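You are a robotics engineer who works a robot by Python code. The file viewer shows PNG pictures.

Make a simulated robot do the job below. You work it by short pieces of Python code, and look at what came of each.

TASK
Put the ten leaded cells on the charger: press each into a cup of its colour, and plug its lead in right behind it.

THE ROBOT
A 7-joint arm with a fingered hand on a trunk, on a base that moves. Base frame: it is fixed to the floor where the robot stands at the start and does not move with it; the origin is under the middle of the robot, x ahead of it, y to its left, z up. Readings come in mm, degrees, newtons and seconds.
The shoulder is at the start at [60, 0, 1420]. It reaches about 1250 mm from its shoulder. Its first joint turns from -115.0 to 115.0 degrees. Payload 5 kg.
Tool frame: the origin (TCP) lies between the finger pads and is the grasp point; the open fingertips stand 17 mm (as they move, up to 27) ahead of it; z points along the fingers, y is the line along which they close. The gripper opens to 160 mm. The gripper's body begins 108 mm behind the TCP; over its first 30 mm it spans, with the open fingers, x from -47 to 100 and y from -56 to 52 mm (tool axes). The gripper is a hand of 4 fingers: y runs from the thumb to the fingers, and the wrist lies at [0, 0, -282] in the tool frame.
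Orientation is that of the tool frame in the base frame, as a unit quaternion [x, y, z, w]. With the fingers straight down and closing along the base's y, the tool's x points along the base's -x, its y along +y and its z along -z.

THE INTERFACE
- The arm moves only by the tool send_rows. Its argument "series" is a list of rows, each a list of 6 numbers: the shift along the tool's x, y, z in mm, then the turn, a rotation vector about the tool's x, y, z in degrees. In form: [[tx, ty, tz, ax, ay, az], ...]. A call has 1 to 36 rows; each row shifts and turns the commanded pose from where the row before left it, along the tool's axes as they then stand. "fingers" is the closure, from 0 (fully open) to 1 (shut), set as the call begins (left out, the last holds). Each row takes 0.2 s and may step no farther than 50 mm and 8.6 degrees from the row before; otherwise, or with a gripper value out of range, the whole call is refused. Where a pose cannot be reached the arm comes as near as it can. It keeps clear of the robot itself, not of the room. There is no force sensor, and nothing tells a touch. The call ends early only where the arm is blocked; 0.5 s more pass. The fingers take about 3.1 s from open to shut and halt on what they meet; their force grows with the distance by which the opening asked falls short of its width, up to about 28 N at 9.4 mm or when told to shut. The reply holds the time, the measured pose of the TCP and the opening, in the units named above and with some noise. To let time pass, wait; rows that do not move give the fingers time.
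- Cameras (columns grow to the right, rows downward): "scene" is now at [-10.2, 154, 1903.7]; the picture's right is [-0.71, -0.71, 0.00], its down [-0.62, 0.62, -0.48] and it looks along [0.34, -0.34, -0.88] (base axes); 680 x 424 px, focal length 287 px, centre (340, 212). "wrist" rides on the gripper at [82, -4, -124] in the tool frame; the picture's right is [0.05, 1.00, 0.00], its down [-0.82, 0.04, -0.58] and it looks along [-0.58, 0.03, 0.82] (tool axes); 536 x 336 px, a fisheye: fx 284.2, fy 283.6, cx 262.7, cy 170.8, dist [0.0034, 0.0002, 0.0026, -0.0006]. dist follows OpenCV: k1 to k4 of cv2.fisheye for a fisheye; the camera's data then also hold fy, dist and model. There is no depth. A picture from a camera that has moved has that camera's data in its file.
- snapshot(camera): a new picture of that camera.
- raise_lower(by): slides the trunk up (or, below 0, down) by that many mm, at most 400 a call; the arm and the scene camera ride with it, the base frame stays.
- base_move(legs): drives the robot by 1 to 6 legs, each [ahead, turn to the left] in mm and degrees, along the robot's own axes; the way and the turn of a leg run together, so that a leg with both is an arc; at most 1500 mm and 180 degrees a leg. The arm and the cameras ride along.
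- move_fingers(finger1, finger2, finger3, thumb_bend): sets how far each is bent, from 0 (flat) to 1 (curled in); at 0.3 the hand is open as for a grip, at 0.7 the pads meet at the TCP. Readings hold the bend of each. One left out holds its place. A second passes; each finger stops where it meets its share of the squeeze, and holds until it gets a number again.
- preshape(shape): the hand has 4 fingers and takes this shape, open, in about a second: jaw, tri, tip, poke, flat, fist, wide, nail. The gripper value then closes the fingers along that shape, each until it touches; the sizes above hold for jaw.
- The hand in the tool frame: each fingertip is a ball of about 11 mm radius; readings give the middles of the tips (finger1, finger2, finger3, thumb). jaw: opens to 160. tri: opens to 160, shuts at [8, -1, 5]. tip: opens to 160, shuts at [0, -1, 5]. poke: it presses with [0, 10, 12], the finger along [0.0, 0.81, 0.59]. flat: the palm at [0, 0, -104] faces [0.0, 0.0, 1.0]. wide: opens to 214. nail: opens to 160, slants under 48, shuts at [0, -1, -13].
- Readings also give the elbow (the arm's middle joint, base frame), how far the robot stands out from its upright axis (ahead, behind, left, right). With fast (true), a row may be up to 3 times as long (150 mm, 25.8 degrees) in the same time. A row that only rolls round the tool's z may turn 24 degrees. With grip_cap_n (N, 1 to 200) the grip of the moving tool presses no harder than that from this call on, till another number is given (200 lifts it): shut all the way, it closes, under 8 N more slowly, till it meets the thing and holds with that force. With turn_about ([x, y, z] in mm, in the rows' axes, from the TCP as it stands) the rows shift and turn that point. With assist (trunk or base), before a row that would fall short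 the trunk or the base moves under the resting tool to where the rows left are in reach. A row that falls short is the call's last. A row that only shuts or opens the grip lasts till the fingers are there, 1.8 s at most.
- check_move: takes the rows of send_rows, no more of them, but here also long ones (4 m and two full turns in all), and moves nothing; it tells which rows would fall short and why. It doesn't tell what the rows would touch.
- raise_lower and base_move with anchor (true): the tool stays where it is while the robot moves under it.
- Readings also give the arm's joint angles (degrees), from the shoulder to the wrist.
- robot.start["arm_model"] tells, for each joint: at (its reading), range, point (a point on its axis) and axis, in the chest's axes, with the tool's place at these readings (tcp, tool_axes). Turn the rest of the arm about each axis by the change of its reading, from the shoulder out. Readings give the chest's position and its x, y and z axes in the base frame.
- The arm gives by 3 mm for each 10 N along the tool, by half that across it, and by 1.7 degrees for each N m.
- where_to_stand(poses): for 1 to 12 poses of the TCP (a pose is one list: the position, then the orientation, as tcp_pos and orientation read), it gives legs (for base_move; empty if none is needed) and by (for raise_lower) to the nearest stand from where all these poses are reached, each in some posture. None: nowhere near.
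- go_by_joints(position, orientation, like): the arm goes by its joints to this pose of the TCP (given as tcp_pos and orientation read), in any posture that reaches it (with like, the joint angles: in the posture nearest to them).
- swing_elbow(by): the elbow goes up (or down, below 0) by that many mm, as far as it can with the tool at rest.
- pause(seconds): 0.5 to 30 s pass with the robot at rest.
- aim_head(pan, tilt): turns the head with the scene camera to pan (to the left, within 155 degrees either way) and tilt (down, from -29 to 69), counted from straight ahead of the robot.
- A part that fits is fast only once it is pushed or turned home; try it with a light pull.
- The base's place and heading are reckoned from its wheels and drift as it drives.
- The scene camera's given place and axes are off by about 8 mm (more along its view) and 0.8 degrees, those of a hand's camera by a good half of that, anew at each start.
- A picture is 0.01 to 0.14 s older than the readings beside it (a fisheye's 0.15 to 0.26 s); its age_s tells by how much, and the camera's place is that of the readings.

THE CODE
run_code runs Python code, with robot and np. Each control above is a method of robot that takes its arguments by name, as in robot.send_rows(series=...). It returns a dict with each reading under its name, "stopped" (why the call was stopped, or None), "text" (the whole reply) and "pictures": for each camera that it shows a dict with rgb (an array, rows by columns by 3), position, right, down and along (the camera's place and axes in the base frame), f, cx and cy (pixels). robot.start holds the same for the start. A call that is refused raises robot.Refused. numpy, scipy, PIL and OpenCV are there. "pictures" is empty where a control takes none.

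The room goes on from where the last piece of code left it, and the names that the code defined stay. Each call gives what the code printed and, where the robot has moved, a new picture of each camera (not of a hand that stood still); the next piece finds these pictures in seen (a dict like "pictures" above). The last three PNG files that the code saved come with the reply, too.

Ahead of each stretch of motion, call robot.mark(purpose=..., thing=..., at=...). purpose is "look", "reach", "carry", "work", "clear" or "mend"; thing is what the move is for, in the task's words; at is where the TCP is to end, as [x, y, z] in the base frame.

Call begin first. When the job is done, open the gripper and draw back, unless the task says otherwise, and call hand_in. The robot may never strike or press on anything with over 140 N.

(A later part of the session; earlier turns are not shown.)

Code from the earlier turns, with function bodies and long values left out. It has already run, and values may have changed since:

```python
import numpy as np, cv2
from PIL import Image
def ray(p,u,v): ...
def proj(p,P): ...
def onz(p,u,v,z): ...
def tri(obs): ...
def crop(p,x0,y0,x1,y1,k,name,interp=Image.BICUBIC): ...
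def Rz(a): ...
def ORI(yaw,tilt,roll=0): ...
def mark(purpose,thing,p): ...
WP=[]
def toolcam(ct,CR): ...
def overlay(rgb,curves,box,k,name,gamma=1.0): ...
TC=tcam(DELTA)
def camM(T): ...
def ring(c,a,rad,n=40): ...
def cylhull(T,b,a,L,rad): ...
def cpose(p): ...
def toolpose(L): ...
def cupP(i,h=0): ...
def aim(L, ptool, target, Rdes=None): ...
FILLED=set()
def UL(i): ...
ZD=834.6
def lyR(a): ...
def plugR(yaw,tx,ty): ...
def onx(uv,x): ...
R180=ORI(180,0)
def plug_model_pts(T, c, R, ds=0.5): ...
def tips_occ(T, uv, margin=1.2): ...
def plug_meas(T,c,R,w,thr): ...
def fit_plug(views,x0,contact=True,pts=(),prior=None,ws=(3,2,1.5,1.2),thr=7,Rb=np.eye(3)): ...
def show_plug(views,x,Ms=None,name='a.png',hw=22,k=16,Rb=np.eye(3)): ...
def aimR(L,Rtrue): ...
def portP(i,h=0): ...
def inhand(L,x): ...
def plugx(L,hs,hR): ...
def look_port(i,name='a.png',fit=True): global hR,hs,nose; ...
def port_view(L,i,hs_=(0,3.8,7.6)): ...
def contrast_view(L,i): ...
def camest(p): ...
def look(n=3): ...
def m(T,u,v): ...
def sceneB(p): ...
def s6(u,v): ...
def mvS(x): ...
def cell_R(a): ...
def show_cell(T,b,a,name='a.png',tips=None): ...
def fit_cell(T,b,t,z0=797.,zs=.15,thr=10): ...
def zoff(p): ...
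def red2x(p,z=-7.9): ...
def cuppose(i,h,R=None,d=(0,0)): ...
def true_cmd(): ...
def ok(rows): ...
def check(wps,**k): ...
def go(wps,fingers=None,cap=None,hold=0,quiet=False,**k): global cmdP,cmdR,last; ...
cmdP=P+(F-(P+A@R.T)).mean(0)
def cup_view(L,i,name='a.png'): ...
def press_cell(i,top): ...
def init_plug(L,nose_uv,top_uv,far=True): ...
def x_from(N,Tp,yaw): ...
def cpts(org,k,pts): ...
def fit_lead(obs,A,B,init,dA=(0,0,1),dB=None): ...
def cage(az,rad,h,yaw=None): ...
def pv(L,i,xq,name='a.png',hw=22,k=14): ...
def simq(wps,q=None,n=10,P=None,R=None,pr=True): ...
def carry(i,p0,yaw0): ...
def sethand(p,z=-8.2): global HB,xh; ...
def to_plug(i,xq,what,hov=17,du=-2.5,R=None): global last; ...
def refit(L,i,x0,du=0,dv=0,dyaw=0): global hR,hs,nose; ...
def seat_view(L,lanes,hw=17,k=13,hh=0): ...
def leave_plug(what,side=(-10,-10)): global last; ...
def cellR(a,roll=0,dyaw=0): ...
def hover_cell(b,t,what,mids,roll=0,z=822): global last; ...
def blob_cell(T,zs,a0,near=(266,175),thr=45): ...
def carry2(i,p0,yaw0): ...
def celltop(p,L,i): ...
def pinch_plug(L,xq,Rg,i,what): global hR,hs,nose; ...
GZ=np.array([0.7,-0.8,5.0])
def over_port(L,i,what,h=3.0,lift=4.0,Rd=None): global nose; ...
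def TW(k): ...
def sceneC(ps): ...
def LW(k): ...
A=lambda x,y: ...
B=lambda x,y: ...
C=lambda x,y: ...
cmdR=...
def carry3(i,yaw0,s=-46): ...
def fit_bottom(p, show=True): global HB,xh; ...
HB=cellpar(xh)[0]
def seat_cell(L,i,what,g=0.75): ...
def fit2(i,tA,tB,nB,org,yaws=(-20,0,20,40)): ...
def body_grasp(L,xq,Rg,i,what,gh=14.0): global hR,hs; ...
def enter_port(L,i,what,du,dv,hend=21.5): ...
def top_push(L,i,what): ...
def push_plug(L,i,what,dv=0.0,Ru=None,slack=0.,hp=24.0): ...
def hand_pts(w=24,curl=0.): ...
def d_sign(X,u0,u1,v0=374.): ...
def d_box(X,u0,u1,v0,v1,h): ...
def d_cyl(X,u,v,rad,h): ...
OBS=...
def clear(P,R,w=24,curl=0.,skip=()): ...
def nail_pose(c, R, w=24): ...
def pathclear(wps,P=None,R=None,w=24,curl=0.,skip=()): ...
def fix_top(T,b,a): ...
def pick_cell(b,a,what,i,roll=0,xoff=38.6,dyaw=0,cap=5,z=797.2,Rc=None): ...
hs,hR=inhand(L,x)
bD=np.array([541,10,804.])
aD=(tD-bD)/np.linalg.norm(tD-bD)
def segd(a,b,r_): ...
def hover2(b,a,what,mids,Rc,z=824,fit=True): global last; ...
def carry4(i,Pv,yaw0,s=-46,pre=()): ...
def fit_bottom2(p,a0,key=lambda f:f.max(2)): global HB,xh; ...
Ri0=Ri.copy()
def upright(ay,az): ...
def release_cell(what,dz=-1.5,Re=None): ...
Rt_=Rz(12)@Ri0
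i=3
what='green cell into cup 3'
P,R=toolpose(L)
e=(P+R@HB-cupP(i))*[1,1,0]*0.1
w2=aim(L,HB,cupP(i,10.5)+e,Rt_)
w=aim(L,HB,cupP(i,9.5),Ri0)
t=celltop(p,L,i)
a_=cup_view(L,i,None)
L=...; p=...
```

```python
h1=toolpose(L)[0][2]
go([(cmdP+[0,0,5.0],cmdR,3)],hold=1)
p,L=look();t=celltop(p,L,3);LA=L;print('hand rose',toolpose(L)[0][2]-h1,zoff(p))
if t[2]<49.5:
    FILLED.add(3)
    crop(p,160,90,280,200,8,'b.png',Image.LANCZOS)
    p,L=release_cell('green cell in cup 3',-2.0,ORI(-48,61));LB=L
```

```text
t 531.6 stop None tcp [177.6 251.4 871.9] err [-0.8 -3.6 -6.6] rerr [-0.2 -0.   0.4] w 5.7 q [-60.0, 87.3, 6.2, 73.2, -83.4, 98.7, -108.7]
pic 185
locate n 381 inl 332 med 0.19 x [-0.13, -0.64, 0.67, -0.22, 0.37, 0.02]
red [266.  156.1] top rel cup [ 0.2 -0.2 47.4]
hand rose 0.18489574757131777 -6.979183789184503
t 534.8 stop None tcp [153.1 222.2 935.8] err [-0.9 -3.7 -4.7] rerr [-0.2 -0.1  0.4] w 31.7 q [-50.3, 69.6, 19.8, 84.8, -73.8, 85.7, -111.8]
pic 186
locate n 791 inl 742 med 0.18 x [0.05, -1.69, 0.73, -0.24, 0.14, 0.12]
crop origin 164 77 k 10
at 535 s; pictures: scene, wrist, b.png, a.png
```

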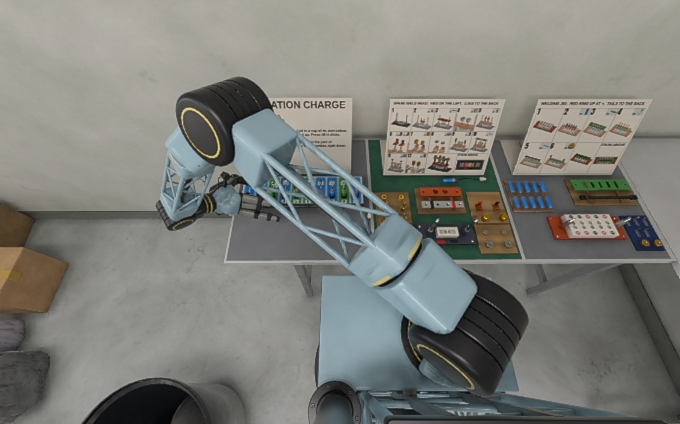

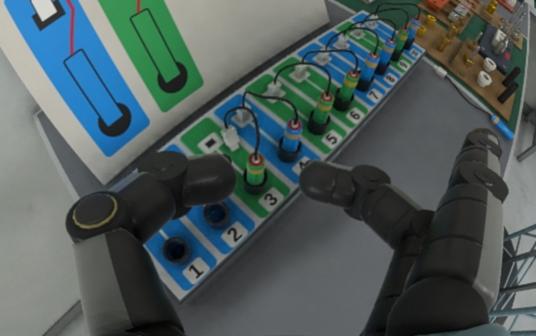

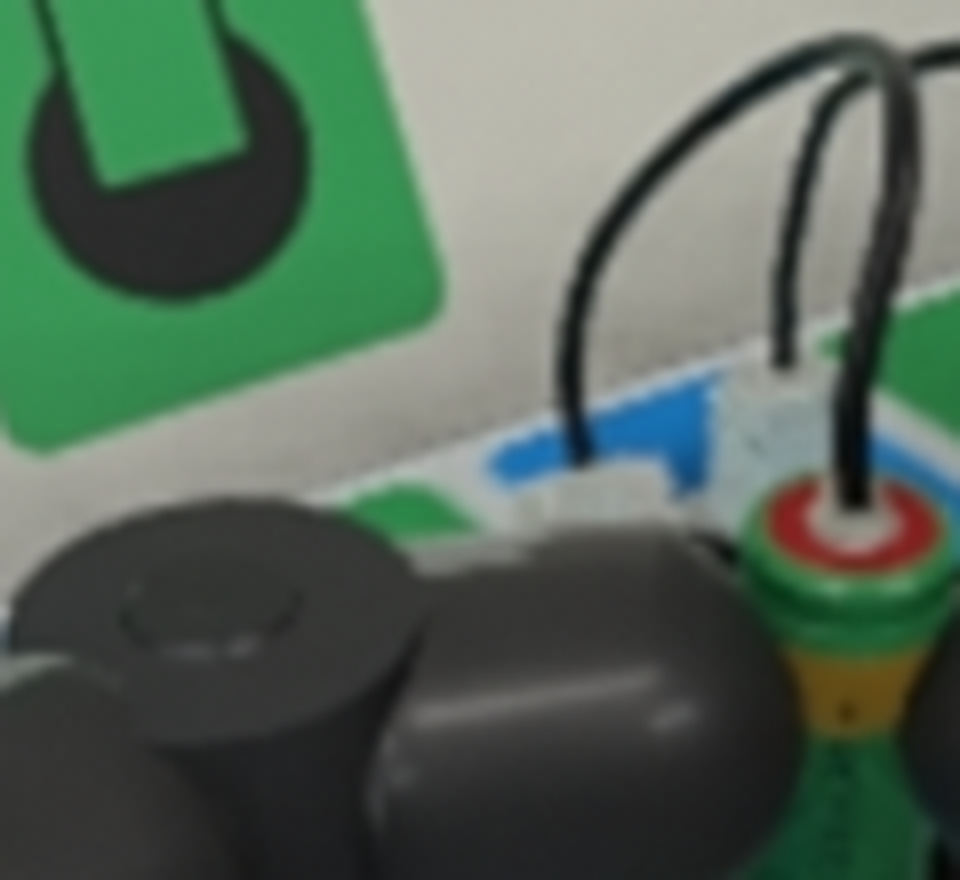

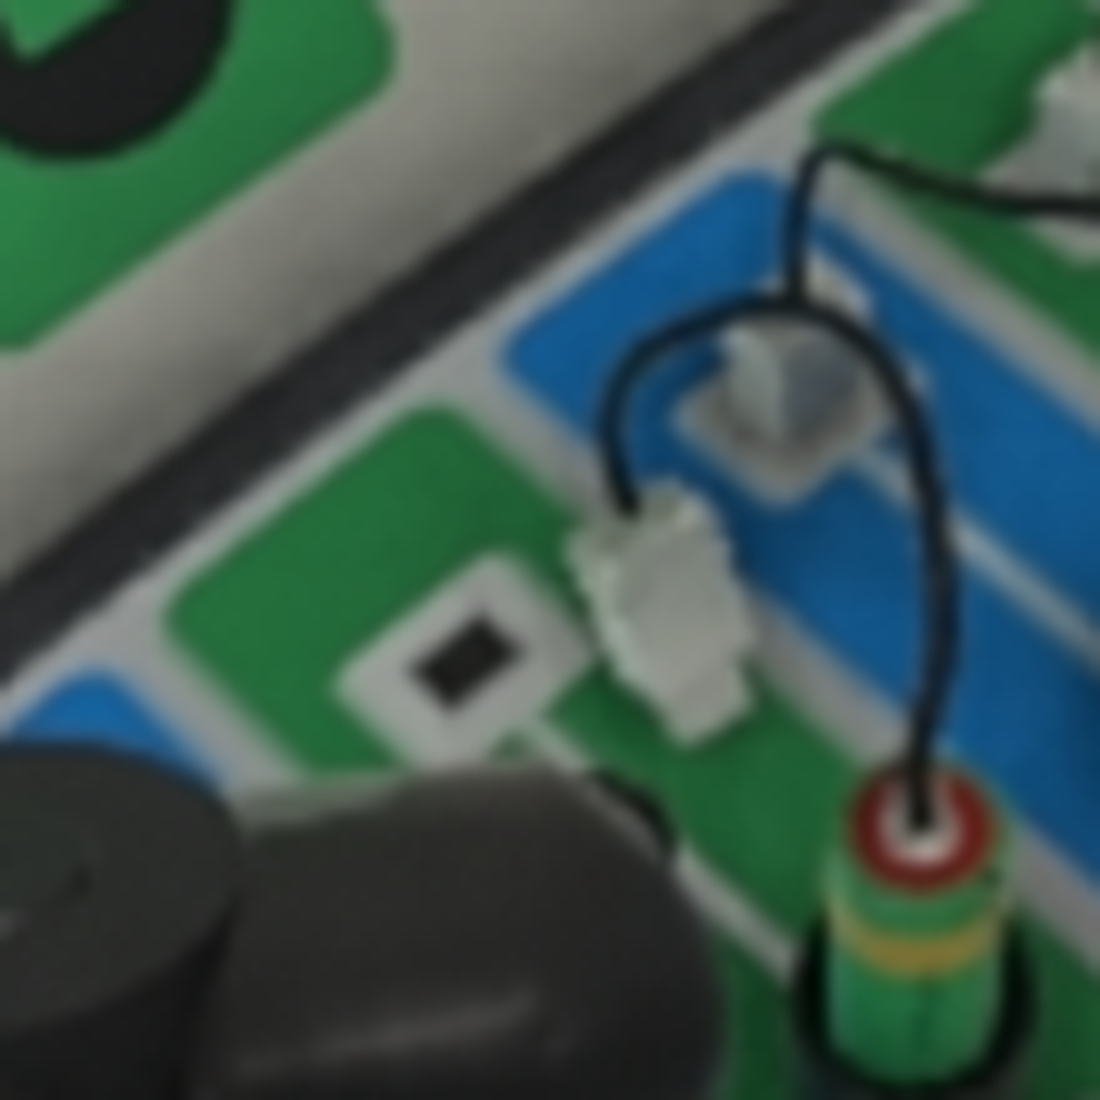

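```python
tA=(np.array([160,90])+np.array([584,470])/8-np.array([205,90]))*6
xq=fit2(3,tuple(tA),(630,520),(708,710),(164,77),yaws=(-25,-10,10))
```

```text
nose [ 12.7 -21.5   1.5] tops [array([ 13.8, -11.1,  22.6]), array([22.2,  0.1,  2. ])]
top [ 14.2 -10.7  21.8] [0.1, 0.1]
plug [185.0, 290.3, 842.6, -5.6, -30.2, 6.4] n [71, 156] med 0.15
plug [185.0, 290.2, 842.6, -3.2, -30.4, 6.7] n [72, 169] med 0.15
plug [185.0, 290.2, 842.6, -3.2, -30.4, 6.7] n [72, 169] med 0.15
[ 13.  -18.4   8.   -3.2 -30.4   6.7]
at 535 s; pictures: a.png
```

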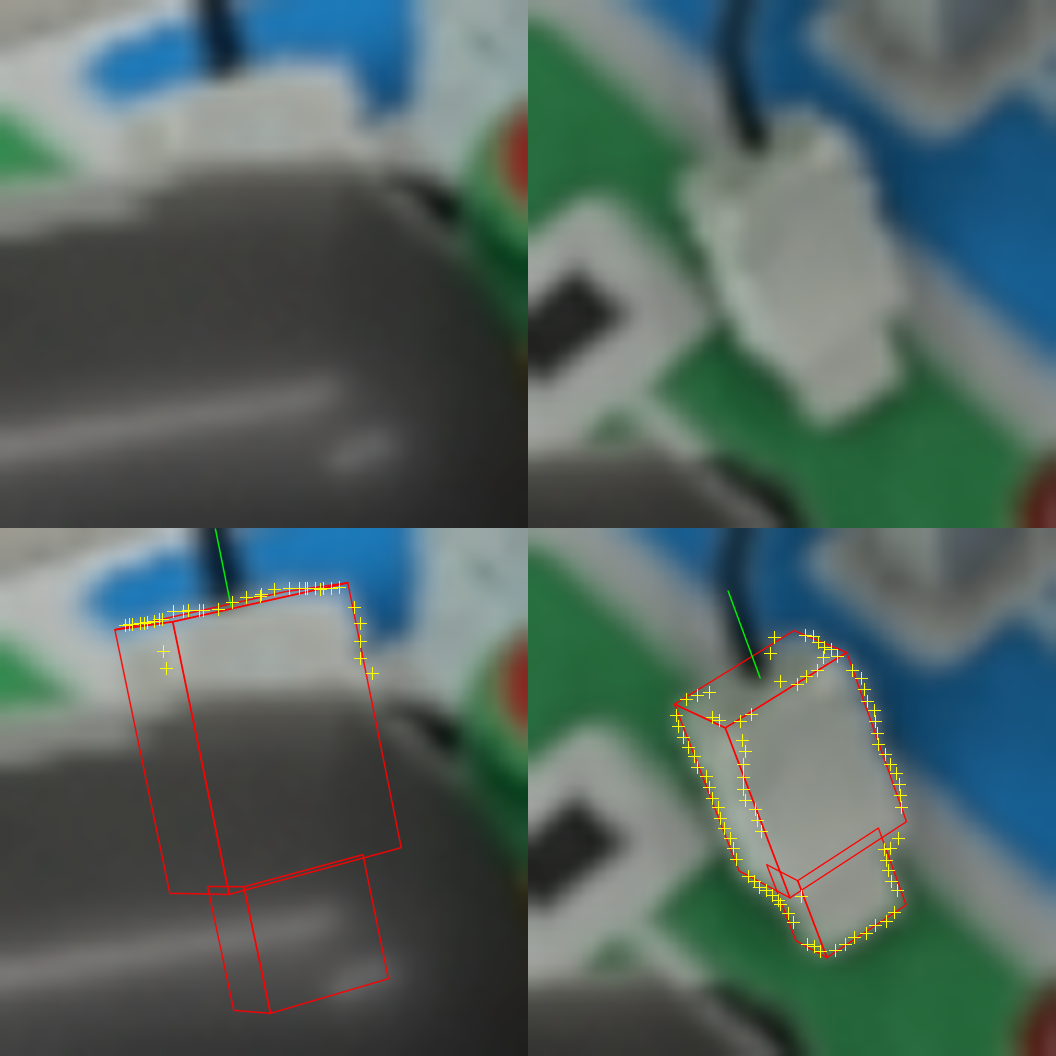

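```python
Rg=plugR(-7,-20,2)@R180
Gp=xq[:3]+plugR(*xq[3:])[:,2]*14;Pg=Gp-Rg@GZ
print(clear(Pg,Rg,18,0,skip=('cells',))[:4])
for tp in([0,-21,4.5],[0,-33,-4],[0,-45,-13]):
    X=Pg+Rg@np.array(tp);print(X-portP(4),d_box(X[None],UL(4)-6,UL(4)+6,304.8,312.4,ZD+16-797))
p,L,Rg=to_plug(3,xq,'plug of cell 3',hov=8,du=-1.5,R=Rg)
LC=L
x,Ms=fit_plug([LB,LC],xq,True,prior=(xq,np.array([2,2,2,10,5,5])));show_plug([LB,LC],x,Ms,'b.png',k=12);print(x-np.r_[portP(3),0,0,0])
```

```text
[(15.3, 'charger', 'f3a'), (44.9, 'sign1', 'f3a'), (53.0, 'mat', 'f3a'), (321.2, 'board1', 'thumb2')]
[-11.3 -13.   20.4] [11.5]
[  0.9 -11.5  28.5] [14.7]
[13.1 -9.9 37. ] [23.]
25 every row is in reach
t 541.1 stop None tcp [186.6 305.4 875.1] err [-0.7 -3.4 -5.8] rerr [ 0.  -0.2  0.2] w 19.0 q [-17.9, 70.1, 26.3, 73.6, -15.8, 57.0, -42.3]
pic 187
locate n 740 inl 680 med 0.20 x [-2.75, -1.99, 1.26, -0.23, -0.18, -0.1]
[12.6 -4.  41.7] [[30.1, 123.2, -12.4], [0.2, 20.0, 6.3], [-30.1, 123.9, -15.1], [0.6, -22.5, 3.8]]
plug [184.9, 290.0, 842.6, -4.1, -29.6, 7.2] n [171, 131] med 0.16
[ 12.9 -18.6   8.   -4.1 -29.6   7.2]
at 541 s; pictures: scene, wrist, a.png, b.png
```

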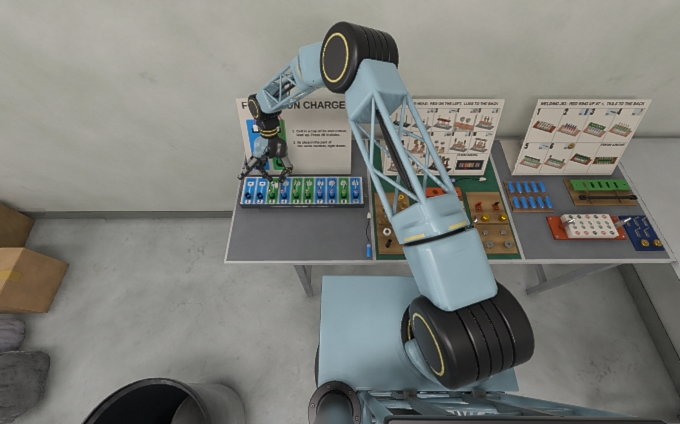

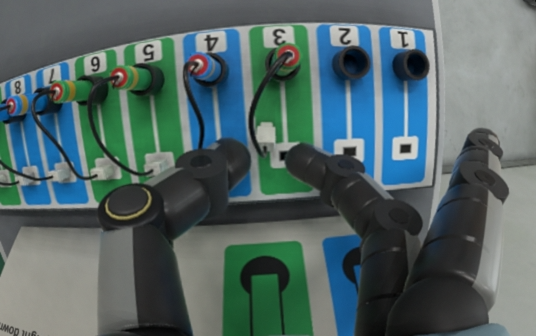

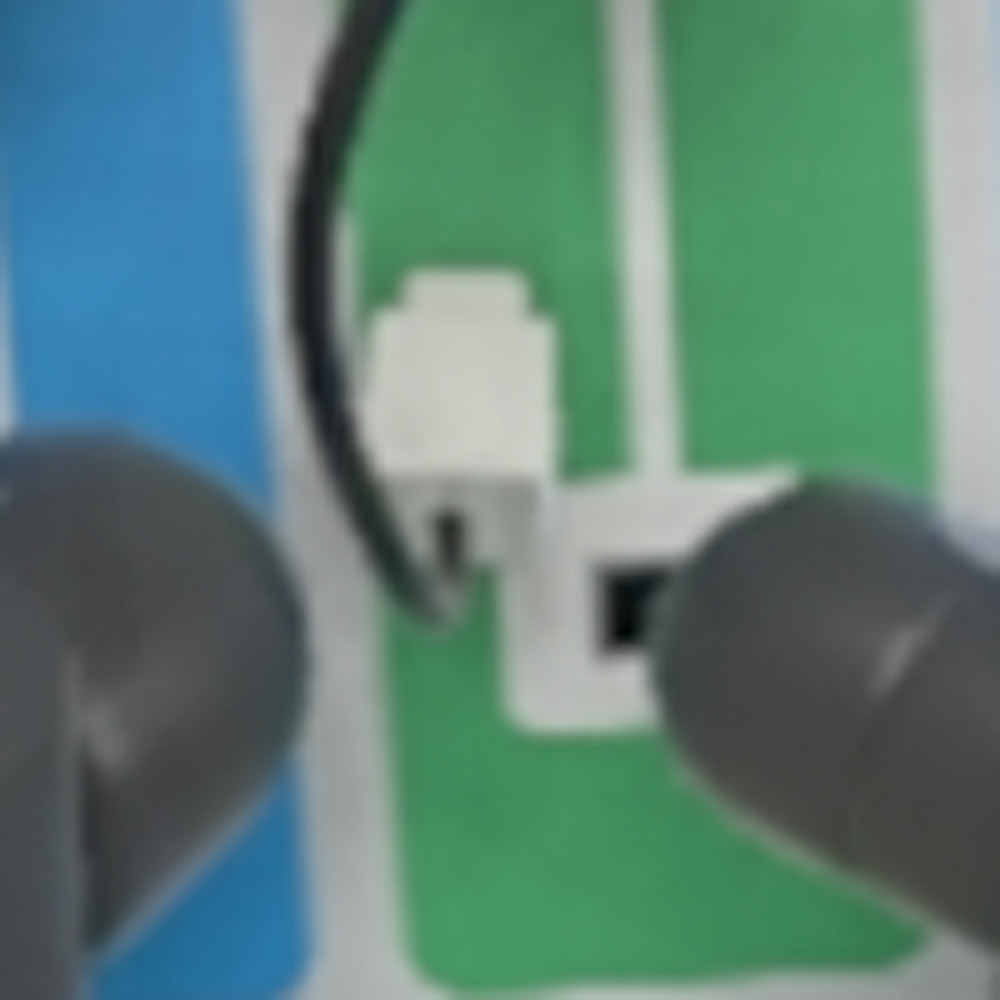

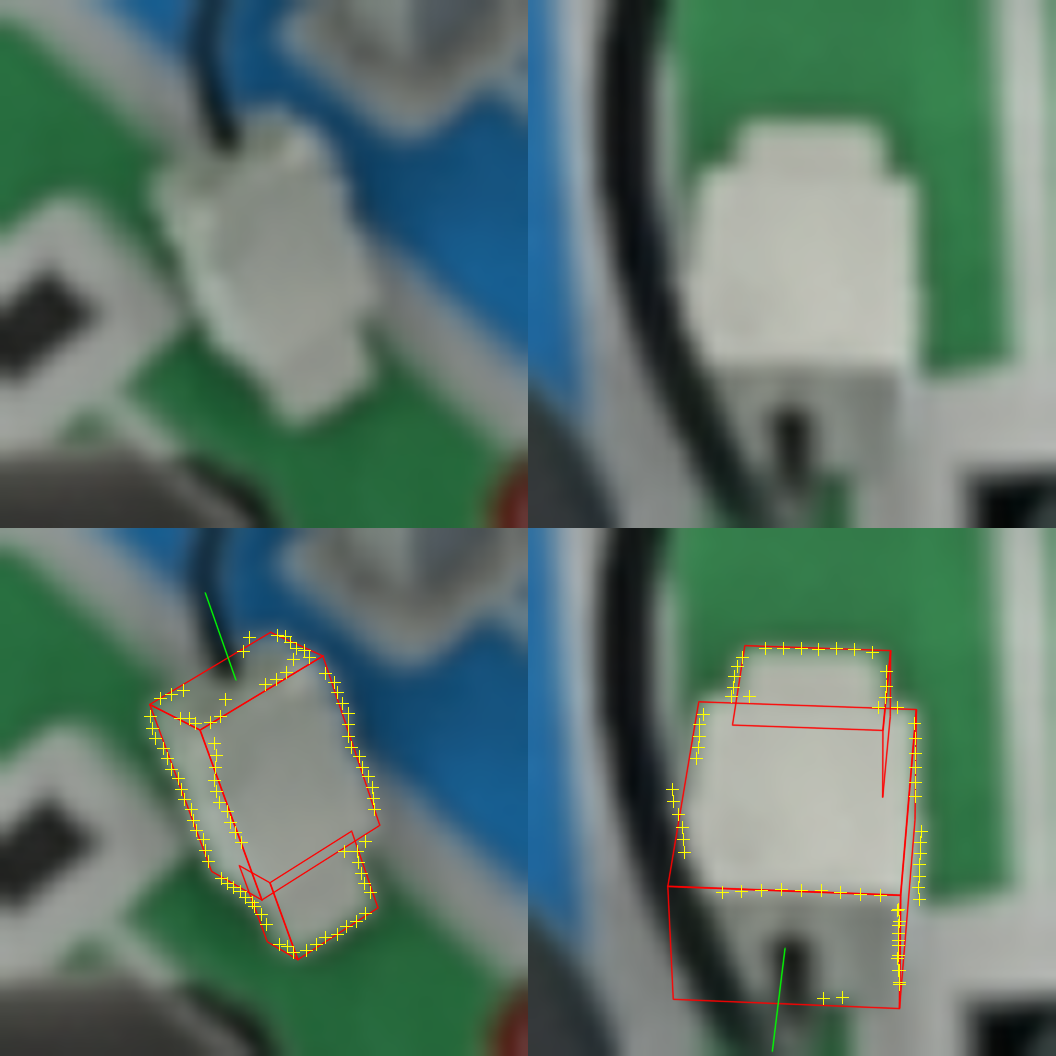

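```python
def body_grasp(L,xq,Rg,i,what,gh=14.0,du=0.,fingers=None):
    global hs,hR
    Rp=plugR(*xq[3:]);Gp=xq[:3]+Rp[:,2]*gh
    w=aim(L,GZ,Gp+[du,0,0],aimR(L,Rg));z=-Rg[:,2]
    mark('reach',what,w[0])
    go([(w[0]+z*6,w[1],5),w+(3,)],hold=1,quiet=True,fingers=fingers)
    go([],fingers=1.0,cap=6,hold=6)
    p,L=look(5);P,R=toolpose(L);print(p['tips'],P-portP(i))
    ym=(p['tips'][1][1]+p['tips'][3][1])/2+0.4;g=R.T@(Gp-P);g[1]=ym
    N=xq[:3]-Rp[:,2]*7.6;x0=x_from(N,P+R@g,np.degrees(np.arctan2(-R[1,1],-R[0,1])))
    x,Ms=fit_plug([L],x0,True,prior=(x0,np.array([1,1,.7,3,3,3])),ws=(2,1.5,1.2));show_plug([L],x,Ms,'b.png',k=10)
    hs,hR=inhand(L,x);print(hs,np.round(hR,2).tolist());return p,L
Rg=plugR(-7,-23,3)@R180
p,L=body_grasp(LC,x,Rg,3,'plug of cell 3',gh=13.5,du=-0.8,fingers=0.893)
```

```text
t 545.0 stop None tcp [187.3 299.9 858.6] err [-0.7 -3.5 -4.6] rerr [-0.1 -0.2  0.4] w 6.7 q [-17.0, 72.7, 27.3, 71.7, -14.8, 58.5, -44.2]
pic 188
locate n 624 inl 553 med 0.21 x [-3.46, -1.74, -0.56, -0.33, -0.21, -0.04]
[[29.6, 97.2, 3.0], [0.3, 14.7, 6.9], [-30.4, 95.6, 4.1], [0.0, -16.0, 3.7]] [ 12.8 -10.3  23.5]
plug [184.5, 290.4, 842.5, -1.3, -29.7, 3.0] n [56] med 0.10
[ 1.1 -0.7 17.5] [[-0.1, -0.99, -0.11], [-1.0, 0.09, 0.01], [-0.0, 0.12, -0.99]]
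at 545 s; pictures: scene, wrist, b.png
```

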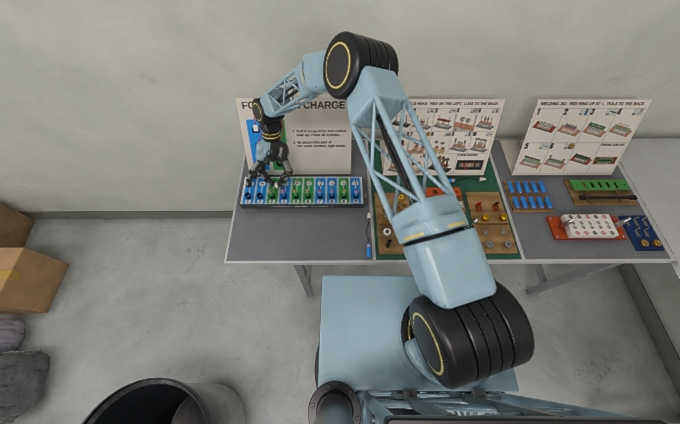

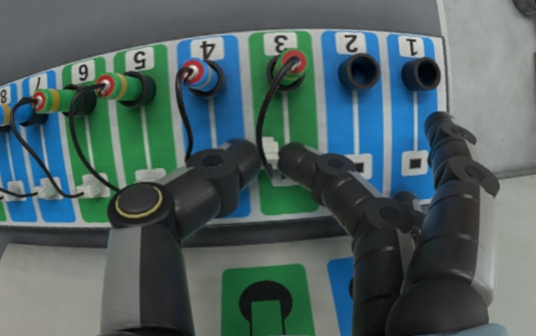

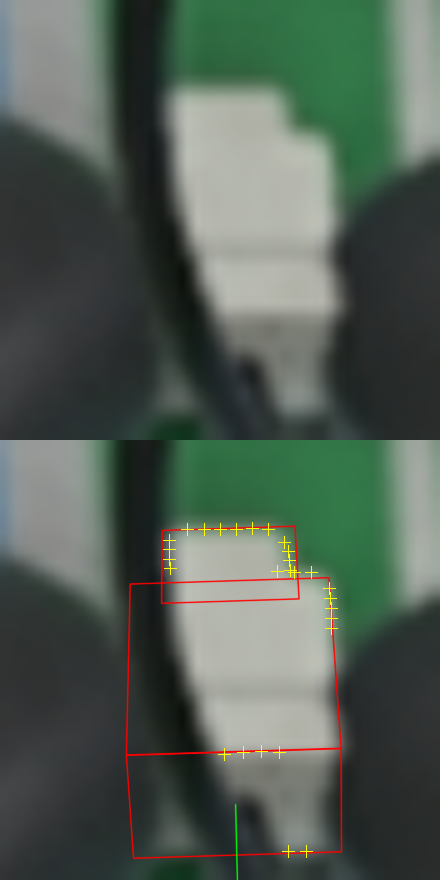

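```python
p,L,x0=over_port(L,3,'plug of cell 3',h=3,lift=6)
```

```text
t 547.3 stop None tcp [172.3 308.9 862.4] err [-2.4 -4.  -5.3] rerr [0.1 0.  0.2] w 6.7 q [-33.6, 60.0, 8.8, 91.9, -27.9, 25.2, -23.2]
pic 189
locate n 671 inl 616 med 0.20 x [-0.95, -0.38, -0.29, -0.24, 0.17, -0.03]
pred [0.9 0.4 9.5 0.  0.1 0.4] tool h 27.026180190033983
nose rel port [0.8 0.5 1.9]
at 547 s; pictures: scene, wrist, a.png
```

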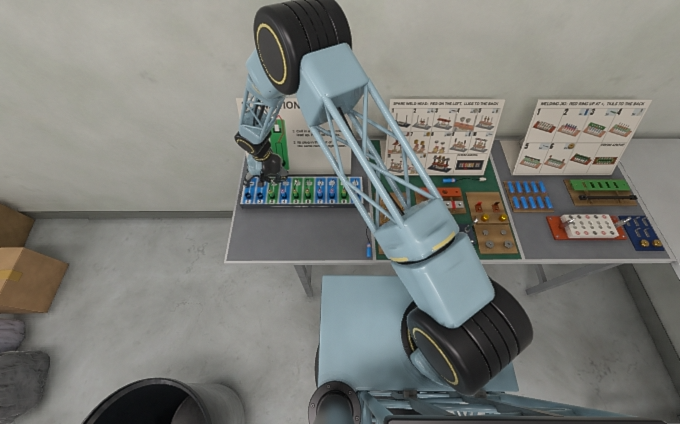

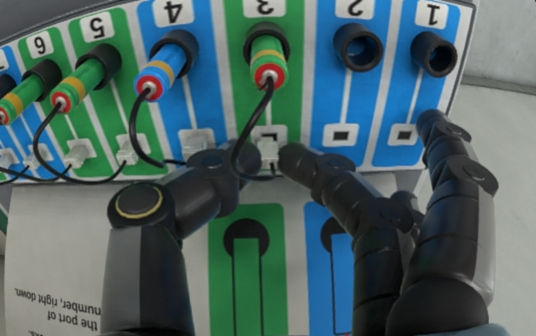

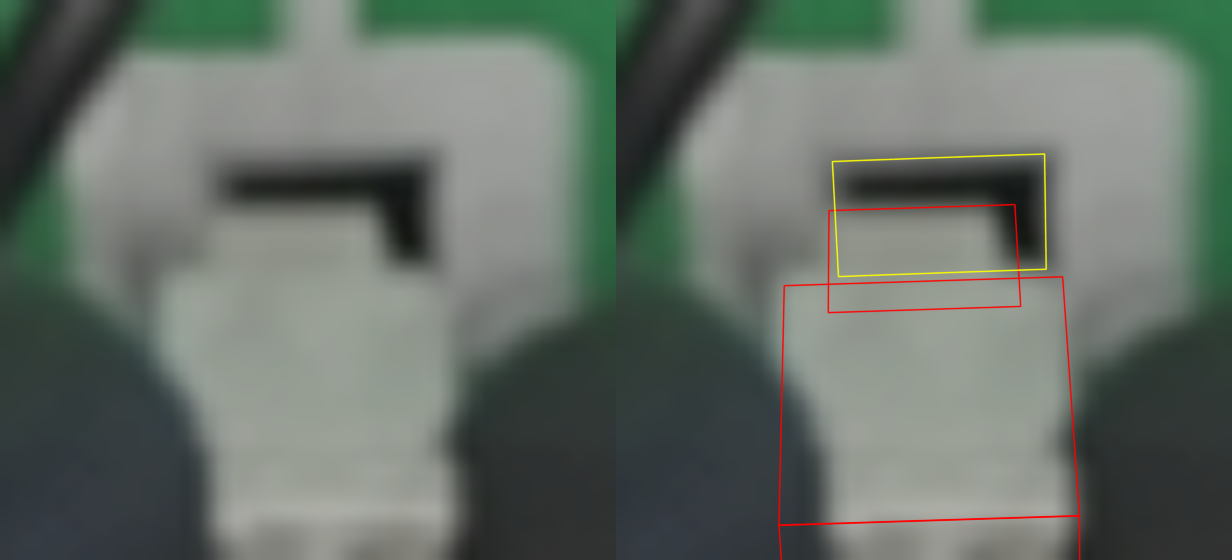

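```python
p,L=enter_port(L,3,'plug of cell 3 into port 3',-1.2,-0.4,hend=21.0)
```

```text
t 548.4 stop None tcp [172.7 309.1 857.5] err [-0.8 -3.3 -2.7] rerr [ 0.1 -0.1  0.4] w 7.3 q [-33.8, 60.5, 8.6, 91.6, -28.0, 24.9, -23.1]
pic 190
locate n 643 inl 565 med 0.20 x [-3.55, -1.53, 0.09, 0.03, 0.15, 0.02]
[-1.6 -1.1 23.1]
at 548 s; pictures: scene, wrist, a.png
```

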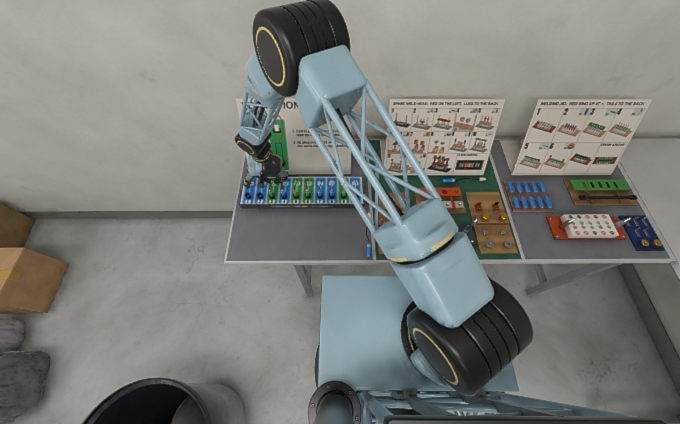

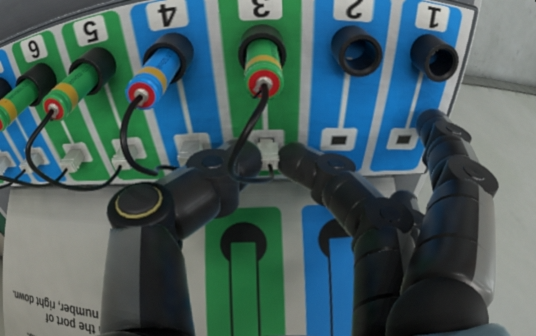

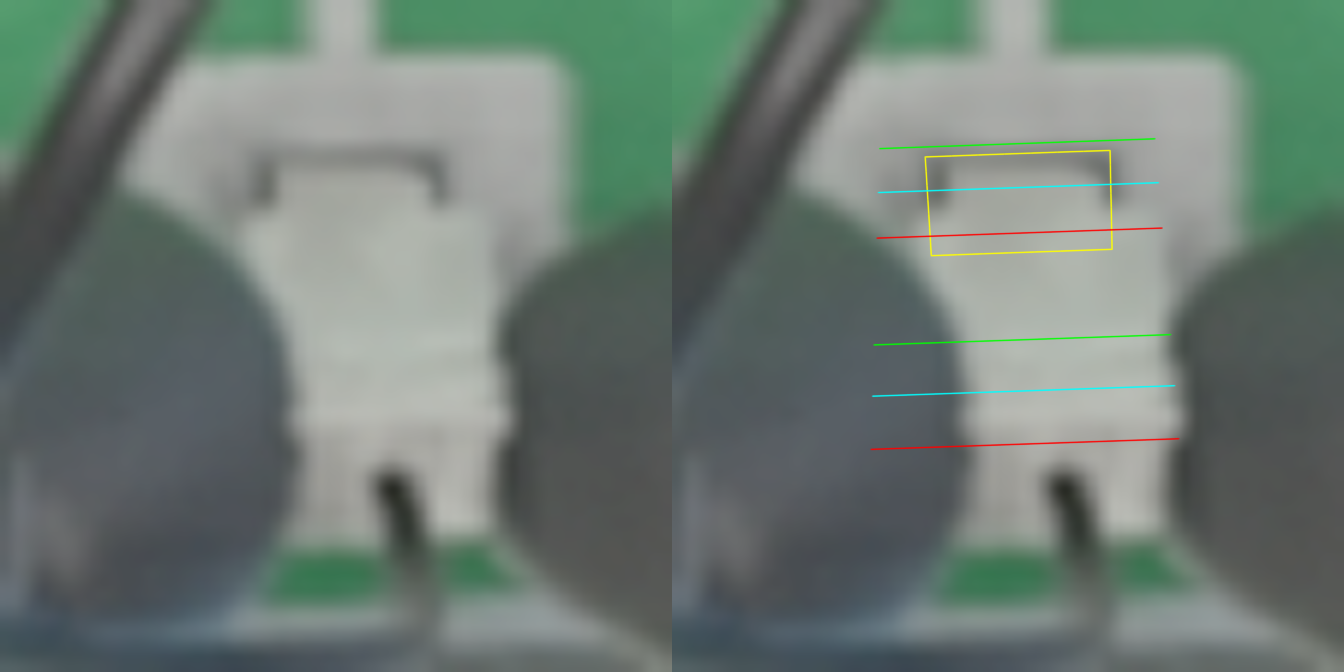

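```python
p,L=top_push(L,3,'plug of cell 3 into port 3')
p,L=push_plug(L,3,'plug of cell 3 into port 3',0.3,hp=23,slack=2.0)
```

```text
pic 191
locate n 711 inl 646 med 0.20 x [-2.68, -2.04, -0.41, -0.18, -0.02, 0.04]
[-0.9 -0.1 37.2] [[29.9, 111.9, -3.4], [-0.8, 10.2, 7.0], [-30.4, 112.0, -5.0], [0.2, -12.2, 5.1]]
t 555.4 stop None tcp [172.7 311.2 865.4] err [-1.8 -2.5  2.5] rerr [ 0.1 -0.1  0.3] w 0.0 q [-27.2, 62.7, 16.6, 86.4, -26.5, 35.0, -34.1]
pic 192
locate n 682 inl 616 med 0.20 x [-3.25, -2.31, -0.39, -0.05, 0.13, 0.06]
pushed [-1.3  0.3 30.1] [-0.8, 10.2, 7.0] [-0.4, -11.9, 4.1]
t 557.3 stop None tcp [174.3 310.5 871. ] err [-0.2 -3.2 -4.6] rerr [-0.2 -0.1  0.4] w 0.0 q [-27.1, 62.1, 16.7, 86.7, -26.4, 35.4, -34.2]
pic 193
locate n 695 inl 640 med 0.20 x [-4.25, -1.71, -1.36, -0.22, -0.06, 0.05]
pulled [-0.7  0.6 34.2]
at 557 s; pictures: scene, wrist, c.png, a.png, b.png
```

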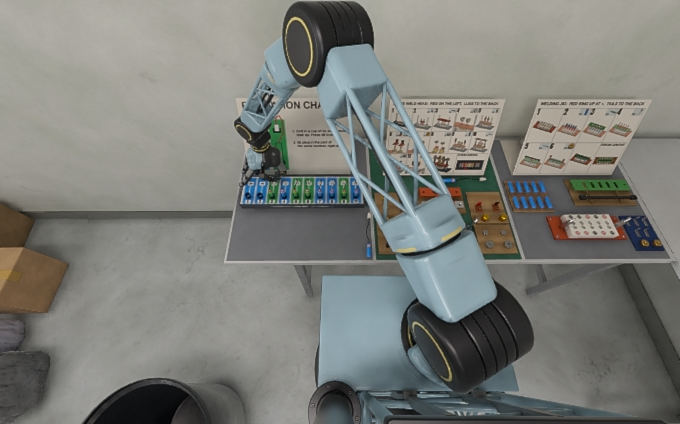

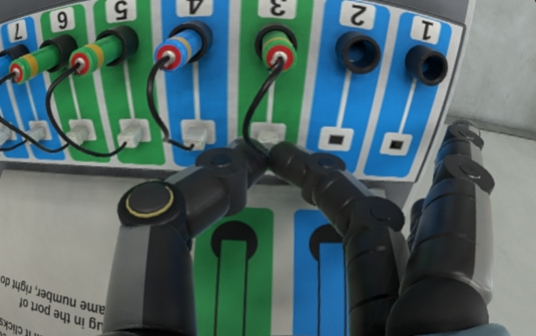

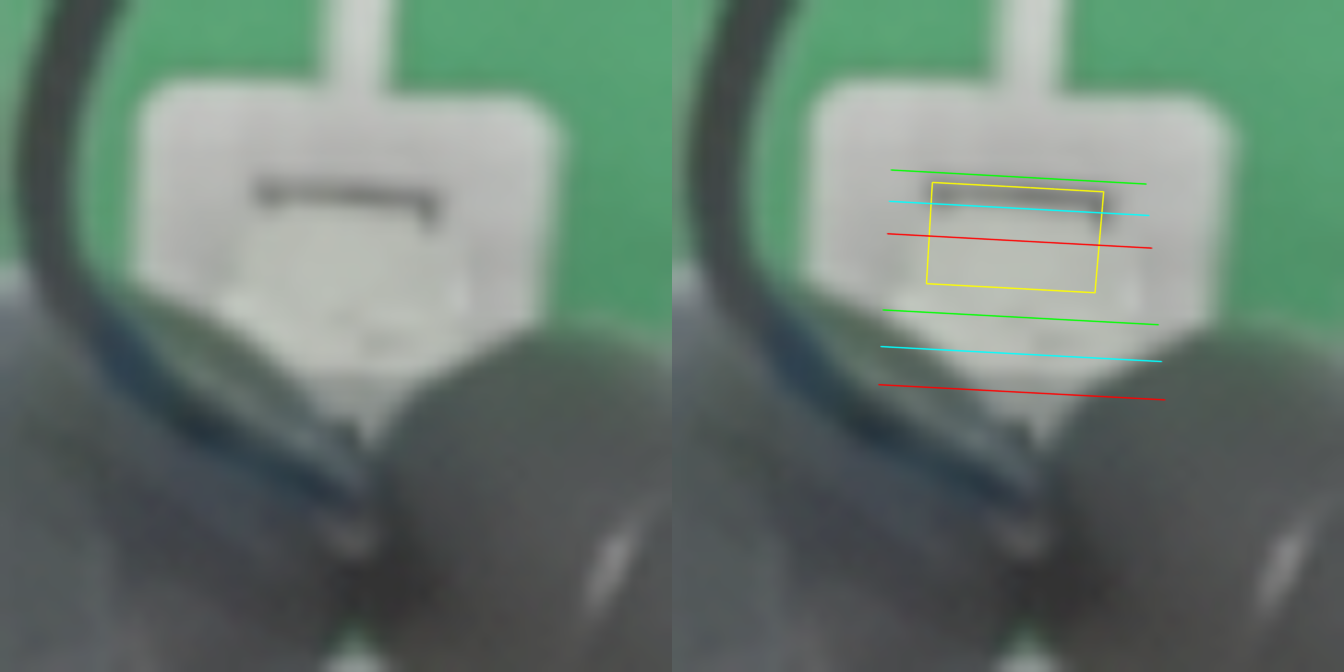

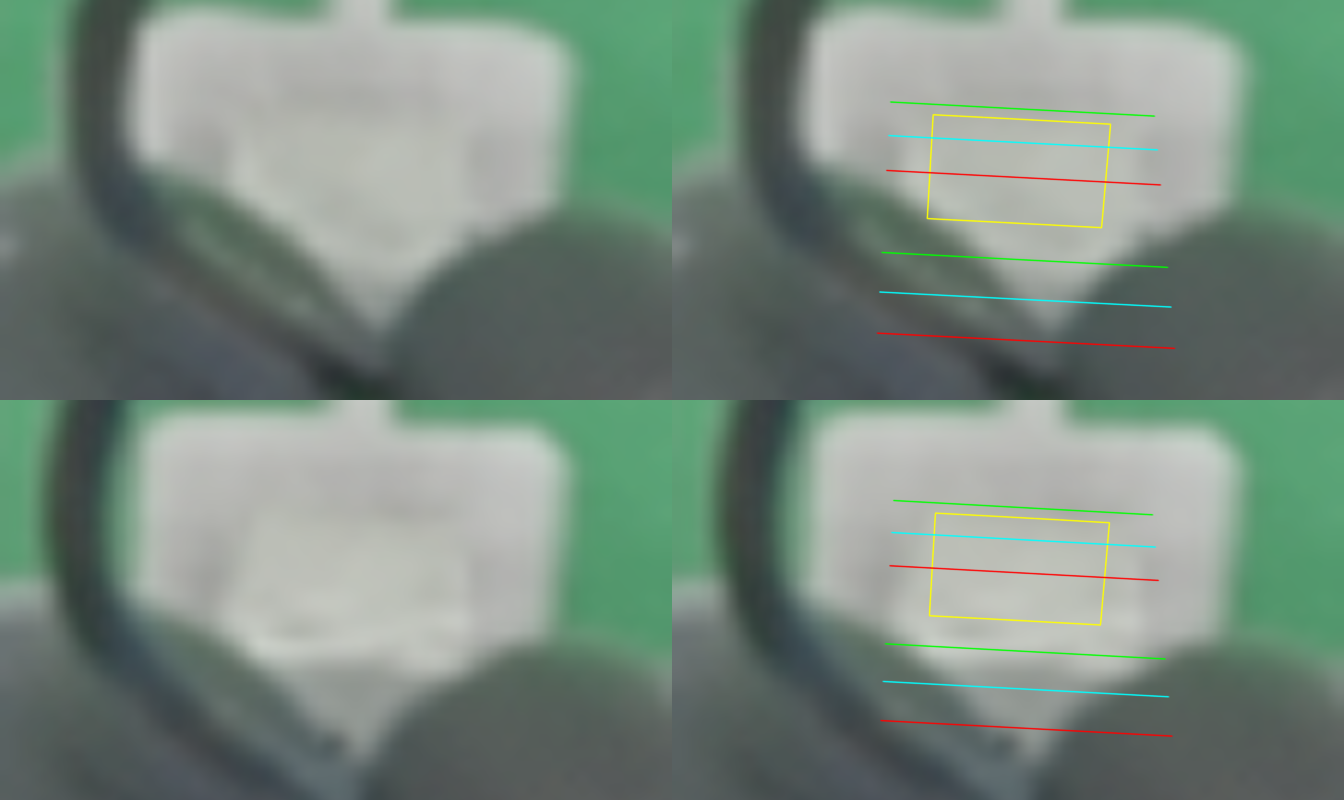

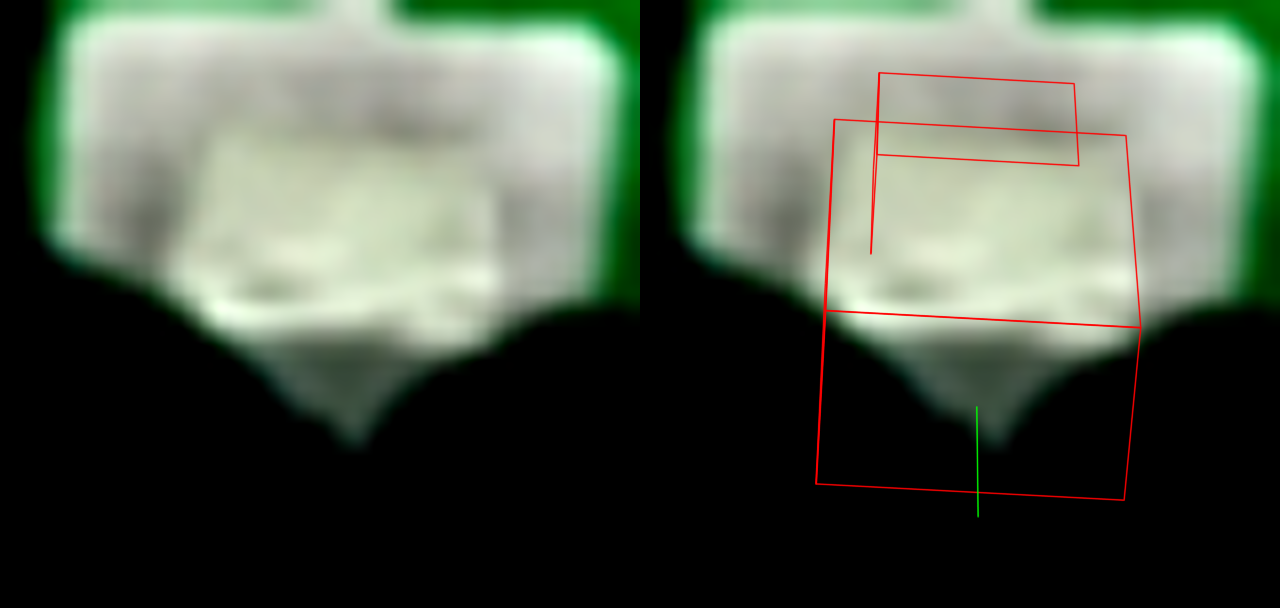

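```python
def camof(k):
    p_=WP[k];P,R=p_['tcp'];P=(P+cpose(p_)[0])/2
    T=toolcam(P+R@TC['position'],R@camM(TC));T['rgb']=p_['rgb'];return T
T1=camof(156);T2=camof(157);T3_=camof(164);T4=camof(186)
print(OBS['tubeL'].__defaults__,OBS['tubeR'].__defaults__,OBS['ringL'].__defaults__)
def cylc(T,c,r_,h): return [proj(T,ring([c[0],c[1],797+z],[0,0,1],r_)) for z in(3,h)]
ims=[]
for T in(T1,T2):
    cv=[cylhull(T,bD,aD,48.6,7)[0]]+cylc(T,(607,52),8,56)+cylc(T,(678,52),8,56)
    ims.append(overlay(T['rgb'],cv,(330,20,536,220),4,None,0.7))
Image.fromarray(np.hstack(ims)).save('a.png')
```

```text
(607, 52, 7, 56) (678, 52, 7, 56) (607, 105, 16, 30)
at 557 s; pictures: a.png
```

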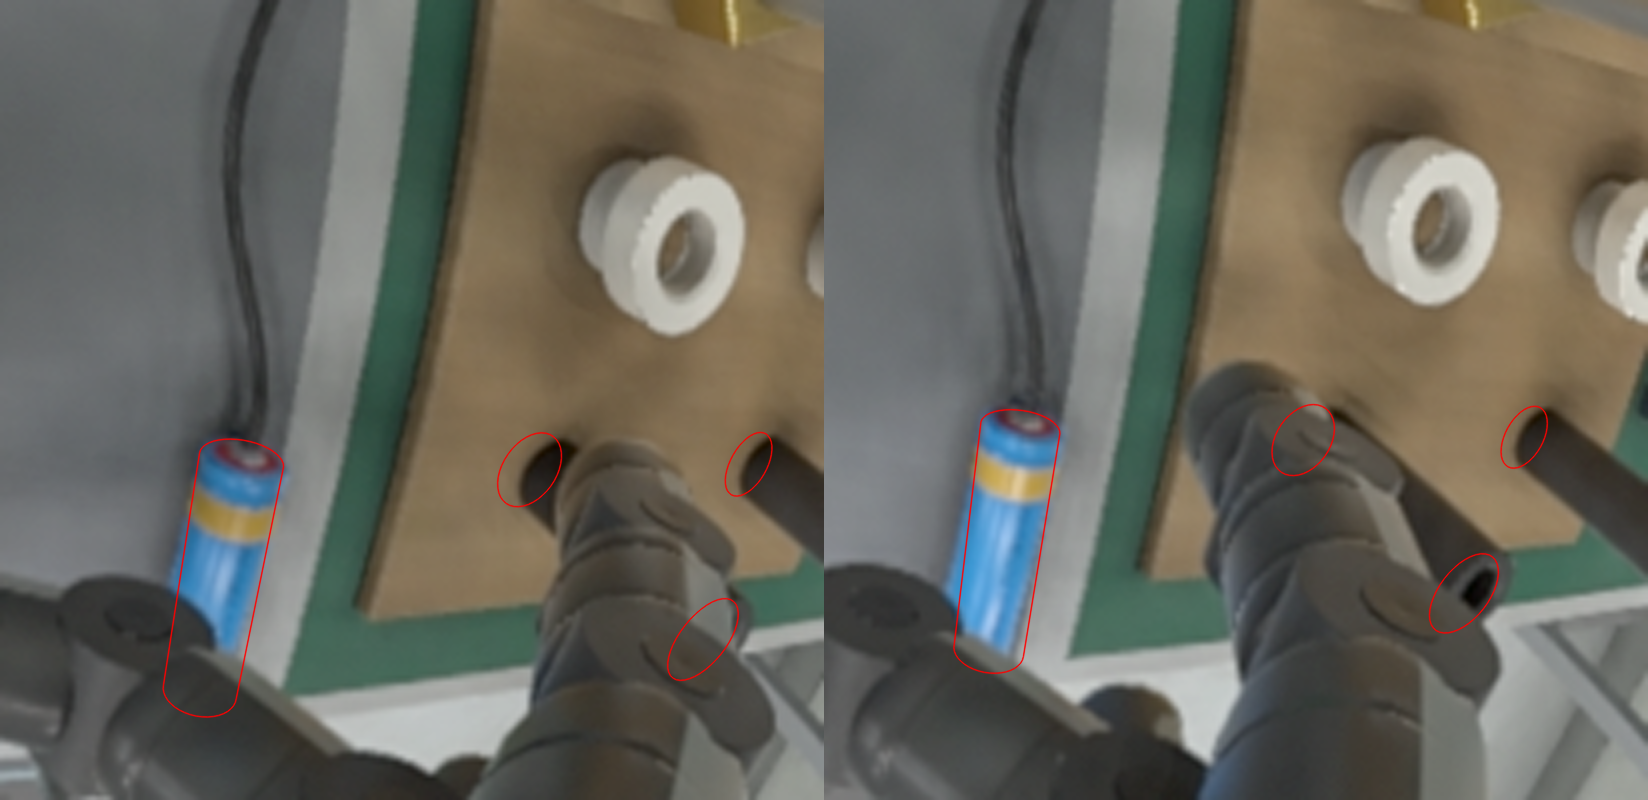

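```python
tb=onz(T1,467,138,800);o_,d_=ray(T2,494,167);t_=((tb-o_)[:2]@d_[:2])/(d_[:2]@d_[:2]);print('tube base',tb,'top',o_+t_*d_)
print('tubeR',onz(T1,521,136.5,800),'ring top',onz(T1,330+688/4,20+252/4,817),onz(T2,330+(1438-824)/4,20+224/4,817),tri([(T1,330+688/4,20+252/4),(T2,330+(1438-824)/4,20+224/4)]))
print('D top',onz(T1,390.5,134.3,804),onz(T2,330+(1025-824)/4,20+422/4,804), 'D low',onz(T2,330+(985-824)/4,20+620/4,811))
```

```text
tube base [612.8  51.1 800. ] top [613.1  51.5 851.8]
tubeR [685.4  51.1 800. ] ring top [614.8 102.6 817. ] [612.5 103.4 817. ] (array([596.3, 107.4, 832.4]), [0.2, 0.2])
D top [539.5  58.6 804. ] [540.3  59.3 804. ] D low [535.8  22.6 811. ]
at 557 s; pictures: none, as the robot has not moved
```

```python
OBS['tubeL']=lambda X:d_cyl(X,613,51,7.5,57);OBS['tubeR']=lambda X:d_cyl(X,685,51,7.5,57)
OBS['ringL']=lambda X:d_cyl(X,610,104,16,28);OBS['ringR']=lambda X:d_cyl(X,683,104,16,28)
OBS['board1']=lambda X:d_box(X,574,716,24,286,3)
bD=np.array([539.3,10.4,804.]);tD=np.array([540,59,804.]);aD=(tD-bD)/np.linalg.norm(tD-bD)
res=[]
for dy in range(-40,11,4):
    for ro in(-2,-4,-6,-8):
        for ti in(-8,0,8):
            R=ORI(-0.8+dy,ti,ro);P=nail_pose((bD+38.6*aD)[:2],R,21)
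            cs=[[c for c in clear(P+[0,0,h],R,w_,cu,skip=('cellD',)) if c[1] not in('mat','board1')][0] for h,w_,cu in((0,21,0),(12,21,0),(0,8,.5),(8,6,1))]
            cm=[c for c in clear(P,R,21,0,skip=('cellD',)) if c[1] in('mat','board1')][0]
            res.append((min(cs)[0],dy,ro,ti,min(cs),cm))
for r_ in sorted(res,key=lambda r_:-r_[0])[:14]: print(r_)
print()
for r_ in sorted([r_ for r_ in res if abs(r_[1])<=12],key=lambda r_:-r_[0])[:10]: print(r_)
```

```text
(16.2, -40, -8, 8, (16.2, 'tubeL', 'f1b'), (5.0, 'mat', 'thumb ip'))
(15.8, -40, -4, 8, (15.8, 'tubeL', 'f1b'), (7.4, 'mat', 'thumb ip'))
(15.8, -40, -6, 8, (15.8, 'tubeL', 'f1b'), (6.2, 'mat', 'thumb ip'))
(15.7, -40, -2, 8, (15.7, 'tubeL', 'f1b'), (4.5, 'mat', 'f3a'))
(11.6, -36, -8, 8, (11.6, 'tubeL', 'f1b'), (5.0, 'mat', 'thumb ip'))
(11.0, -36, -2, 8, (11.0, 'tubeL', 'f1b'), (4.5, 'mat', 'f3a'))
(11.0, -36, -6, 8, (11.0, 'tubeL', 'f1b'), (6.2, 'mat', 'thumb ip'))
(10.8, -36, -4, 8, (10.8, 'tubeL', 'f1b'), (7.4, 'mat', 'thumb ip'))
(10.0, -40, -8, 0, (10.0, 'tubeL', 'f1b'), (5.2, 'mat', 'thumb2'))
(9.8, -40, -6, 0, (9.8, 'tubeL', 'f1b'), (6.4, 'mat', 'thumb2'))
(9.4, -40, -2, 0, (9.4, 'tubeL', 'f1b'), (7.3, 'board1', 'f2a'))
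(9.4, -40, -4, 0, (9.4, 'tubeL', 'f1b'), (7.6, 'mat', 'thumb2'))
(6.7, -32, -8, 8, (6.7, 'tubeL', 'f1b'), (5.0, 'mat', 'thumb ip'))
(6.3, -32, -6, 8, (6.3, 'tubeL', 'f1b'), (6.2, 'mat', 'thumb ip'))

(2.8, 0, -8, 8, (2.8, 'tubeL', 'f2b'), (5.0, 'mat', 'thumb ip'))
(1.7, -4, -8, 0, (1.7, 'tubeL', 'f2b'), (5.2, 'mat', 'thumb2'))
(1.1, 4, -8, 8, (1.1, 'tubeL', 'f2b'), (5.0, 'mat', 'thumb ip'))
(0.8, 0, -8, -8, (0.8, 'tubeL', 'f2b'), (5.0, 'mat', 'thumb ip'))
(0.7, 0, -8, 0, (0.7, 'tubeL', 'f2b'), (5.2, 'mat', 'thumb2'))
(0.6, 4, -8, 0, (0.6, 'tubeL', 'f2b'), (5.2, 'mat', 'thumb2'))
(0.5, 0, -6, 8, (0.5, 'tubeL', 'f2b'), (6.2, 'mat', 'thumb ip'))
(0.4, -8, -8, -8, (0.4, 'tubeL', 'f2b'), (5.0, 'mat', 'thumb ip'))
(0.2, 4, -8, -8, (0.2, 'ringL', 'f1a'), (5.0, 'mat', 'thumb ip'))
(0.1, -4, -8, -8, (0.1, 'tubeL', 'f2b'), (5.0, 'mat', 'thumb ip'))
at 557 s; pictures: none, as the robot has not moved
```

```python
OBS['cells']=lambda X:d_box(X,160,505,236,315,110)
Rc=ORI(-37,5,-3);Pk=nail_pose((bD+38.6*aD)[:2],Rc,30);print(Pk,clear(Pk,Rc,30,0,skip=('cellD',))[:4],clear(Pk,Rc,8,.6,skip=('cellD',))[:3],clear(Pk+[0,0,16],Rc,8,1,skip=('cellD',))[:3])
P0=cmdP+[-18,-22,105];R0_=Rz(12)@cmdR
ph=Pk+[0,0,29]
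w=[(np.array([250,215,975.]),ORI(232,0)),(np.array([380,115,920.]),ORI(285,3,-2)),(ph+[-45,-6,25],Rc,30),(ph,Rc,15)]
q=simq([(P0,R0_)]+w)
print(pathclear(w,P0,R0_,w=30))
```

```text
[541.5  48.5 798.8] [(6.4, 'board1', 'f2a'), (8.2, 'mat', 'thumb ip'), (13.1, 'tubeL', 'f1b'), (42.1, 'tubeR', 'f1a')] [(-3.1, 'mat', 'f3a'), (7.9, 'board1', 'f1a'), (9.4, 'tubeL', 'f1b')] [(5.1, 'mat', 'f3a'), (9.4, 'board1', 'f1a'), (11.6, 'tubeL', 'f1b')]
[-25.0, 53.0, 22.0, 90.0, -27.0, 42.0, -43.0] 0.0
[-15.0, 47.0, 29.0, 110.0, -41.0, 33.0, -72.0] 0.0
[-9.0, 47.0, 28.0, 130.0, -67.0, 24.0, -101.0] 0.0
[-5.0, 54.0, 21.0, 143.0, -123.0, 28.0, -90.0] 0.0
[1.0, 58.0, 19.0, 143.0, -131.0, 30.0, -90.0] 0.0
[((23.0, 'cellD', 'thumb1'), [541.0, 49.0, 828.0]), ((25.7, 'cellD', 'f2a'), [532.0, 45.0, 833.0]), ((31.1, 'cellD', 'f2a'), [520.0, 43.0, 840.0])]
at 557 s; pictures: none, as the robot has not moved
```

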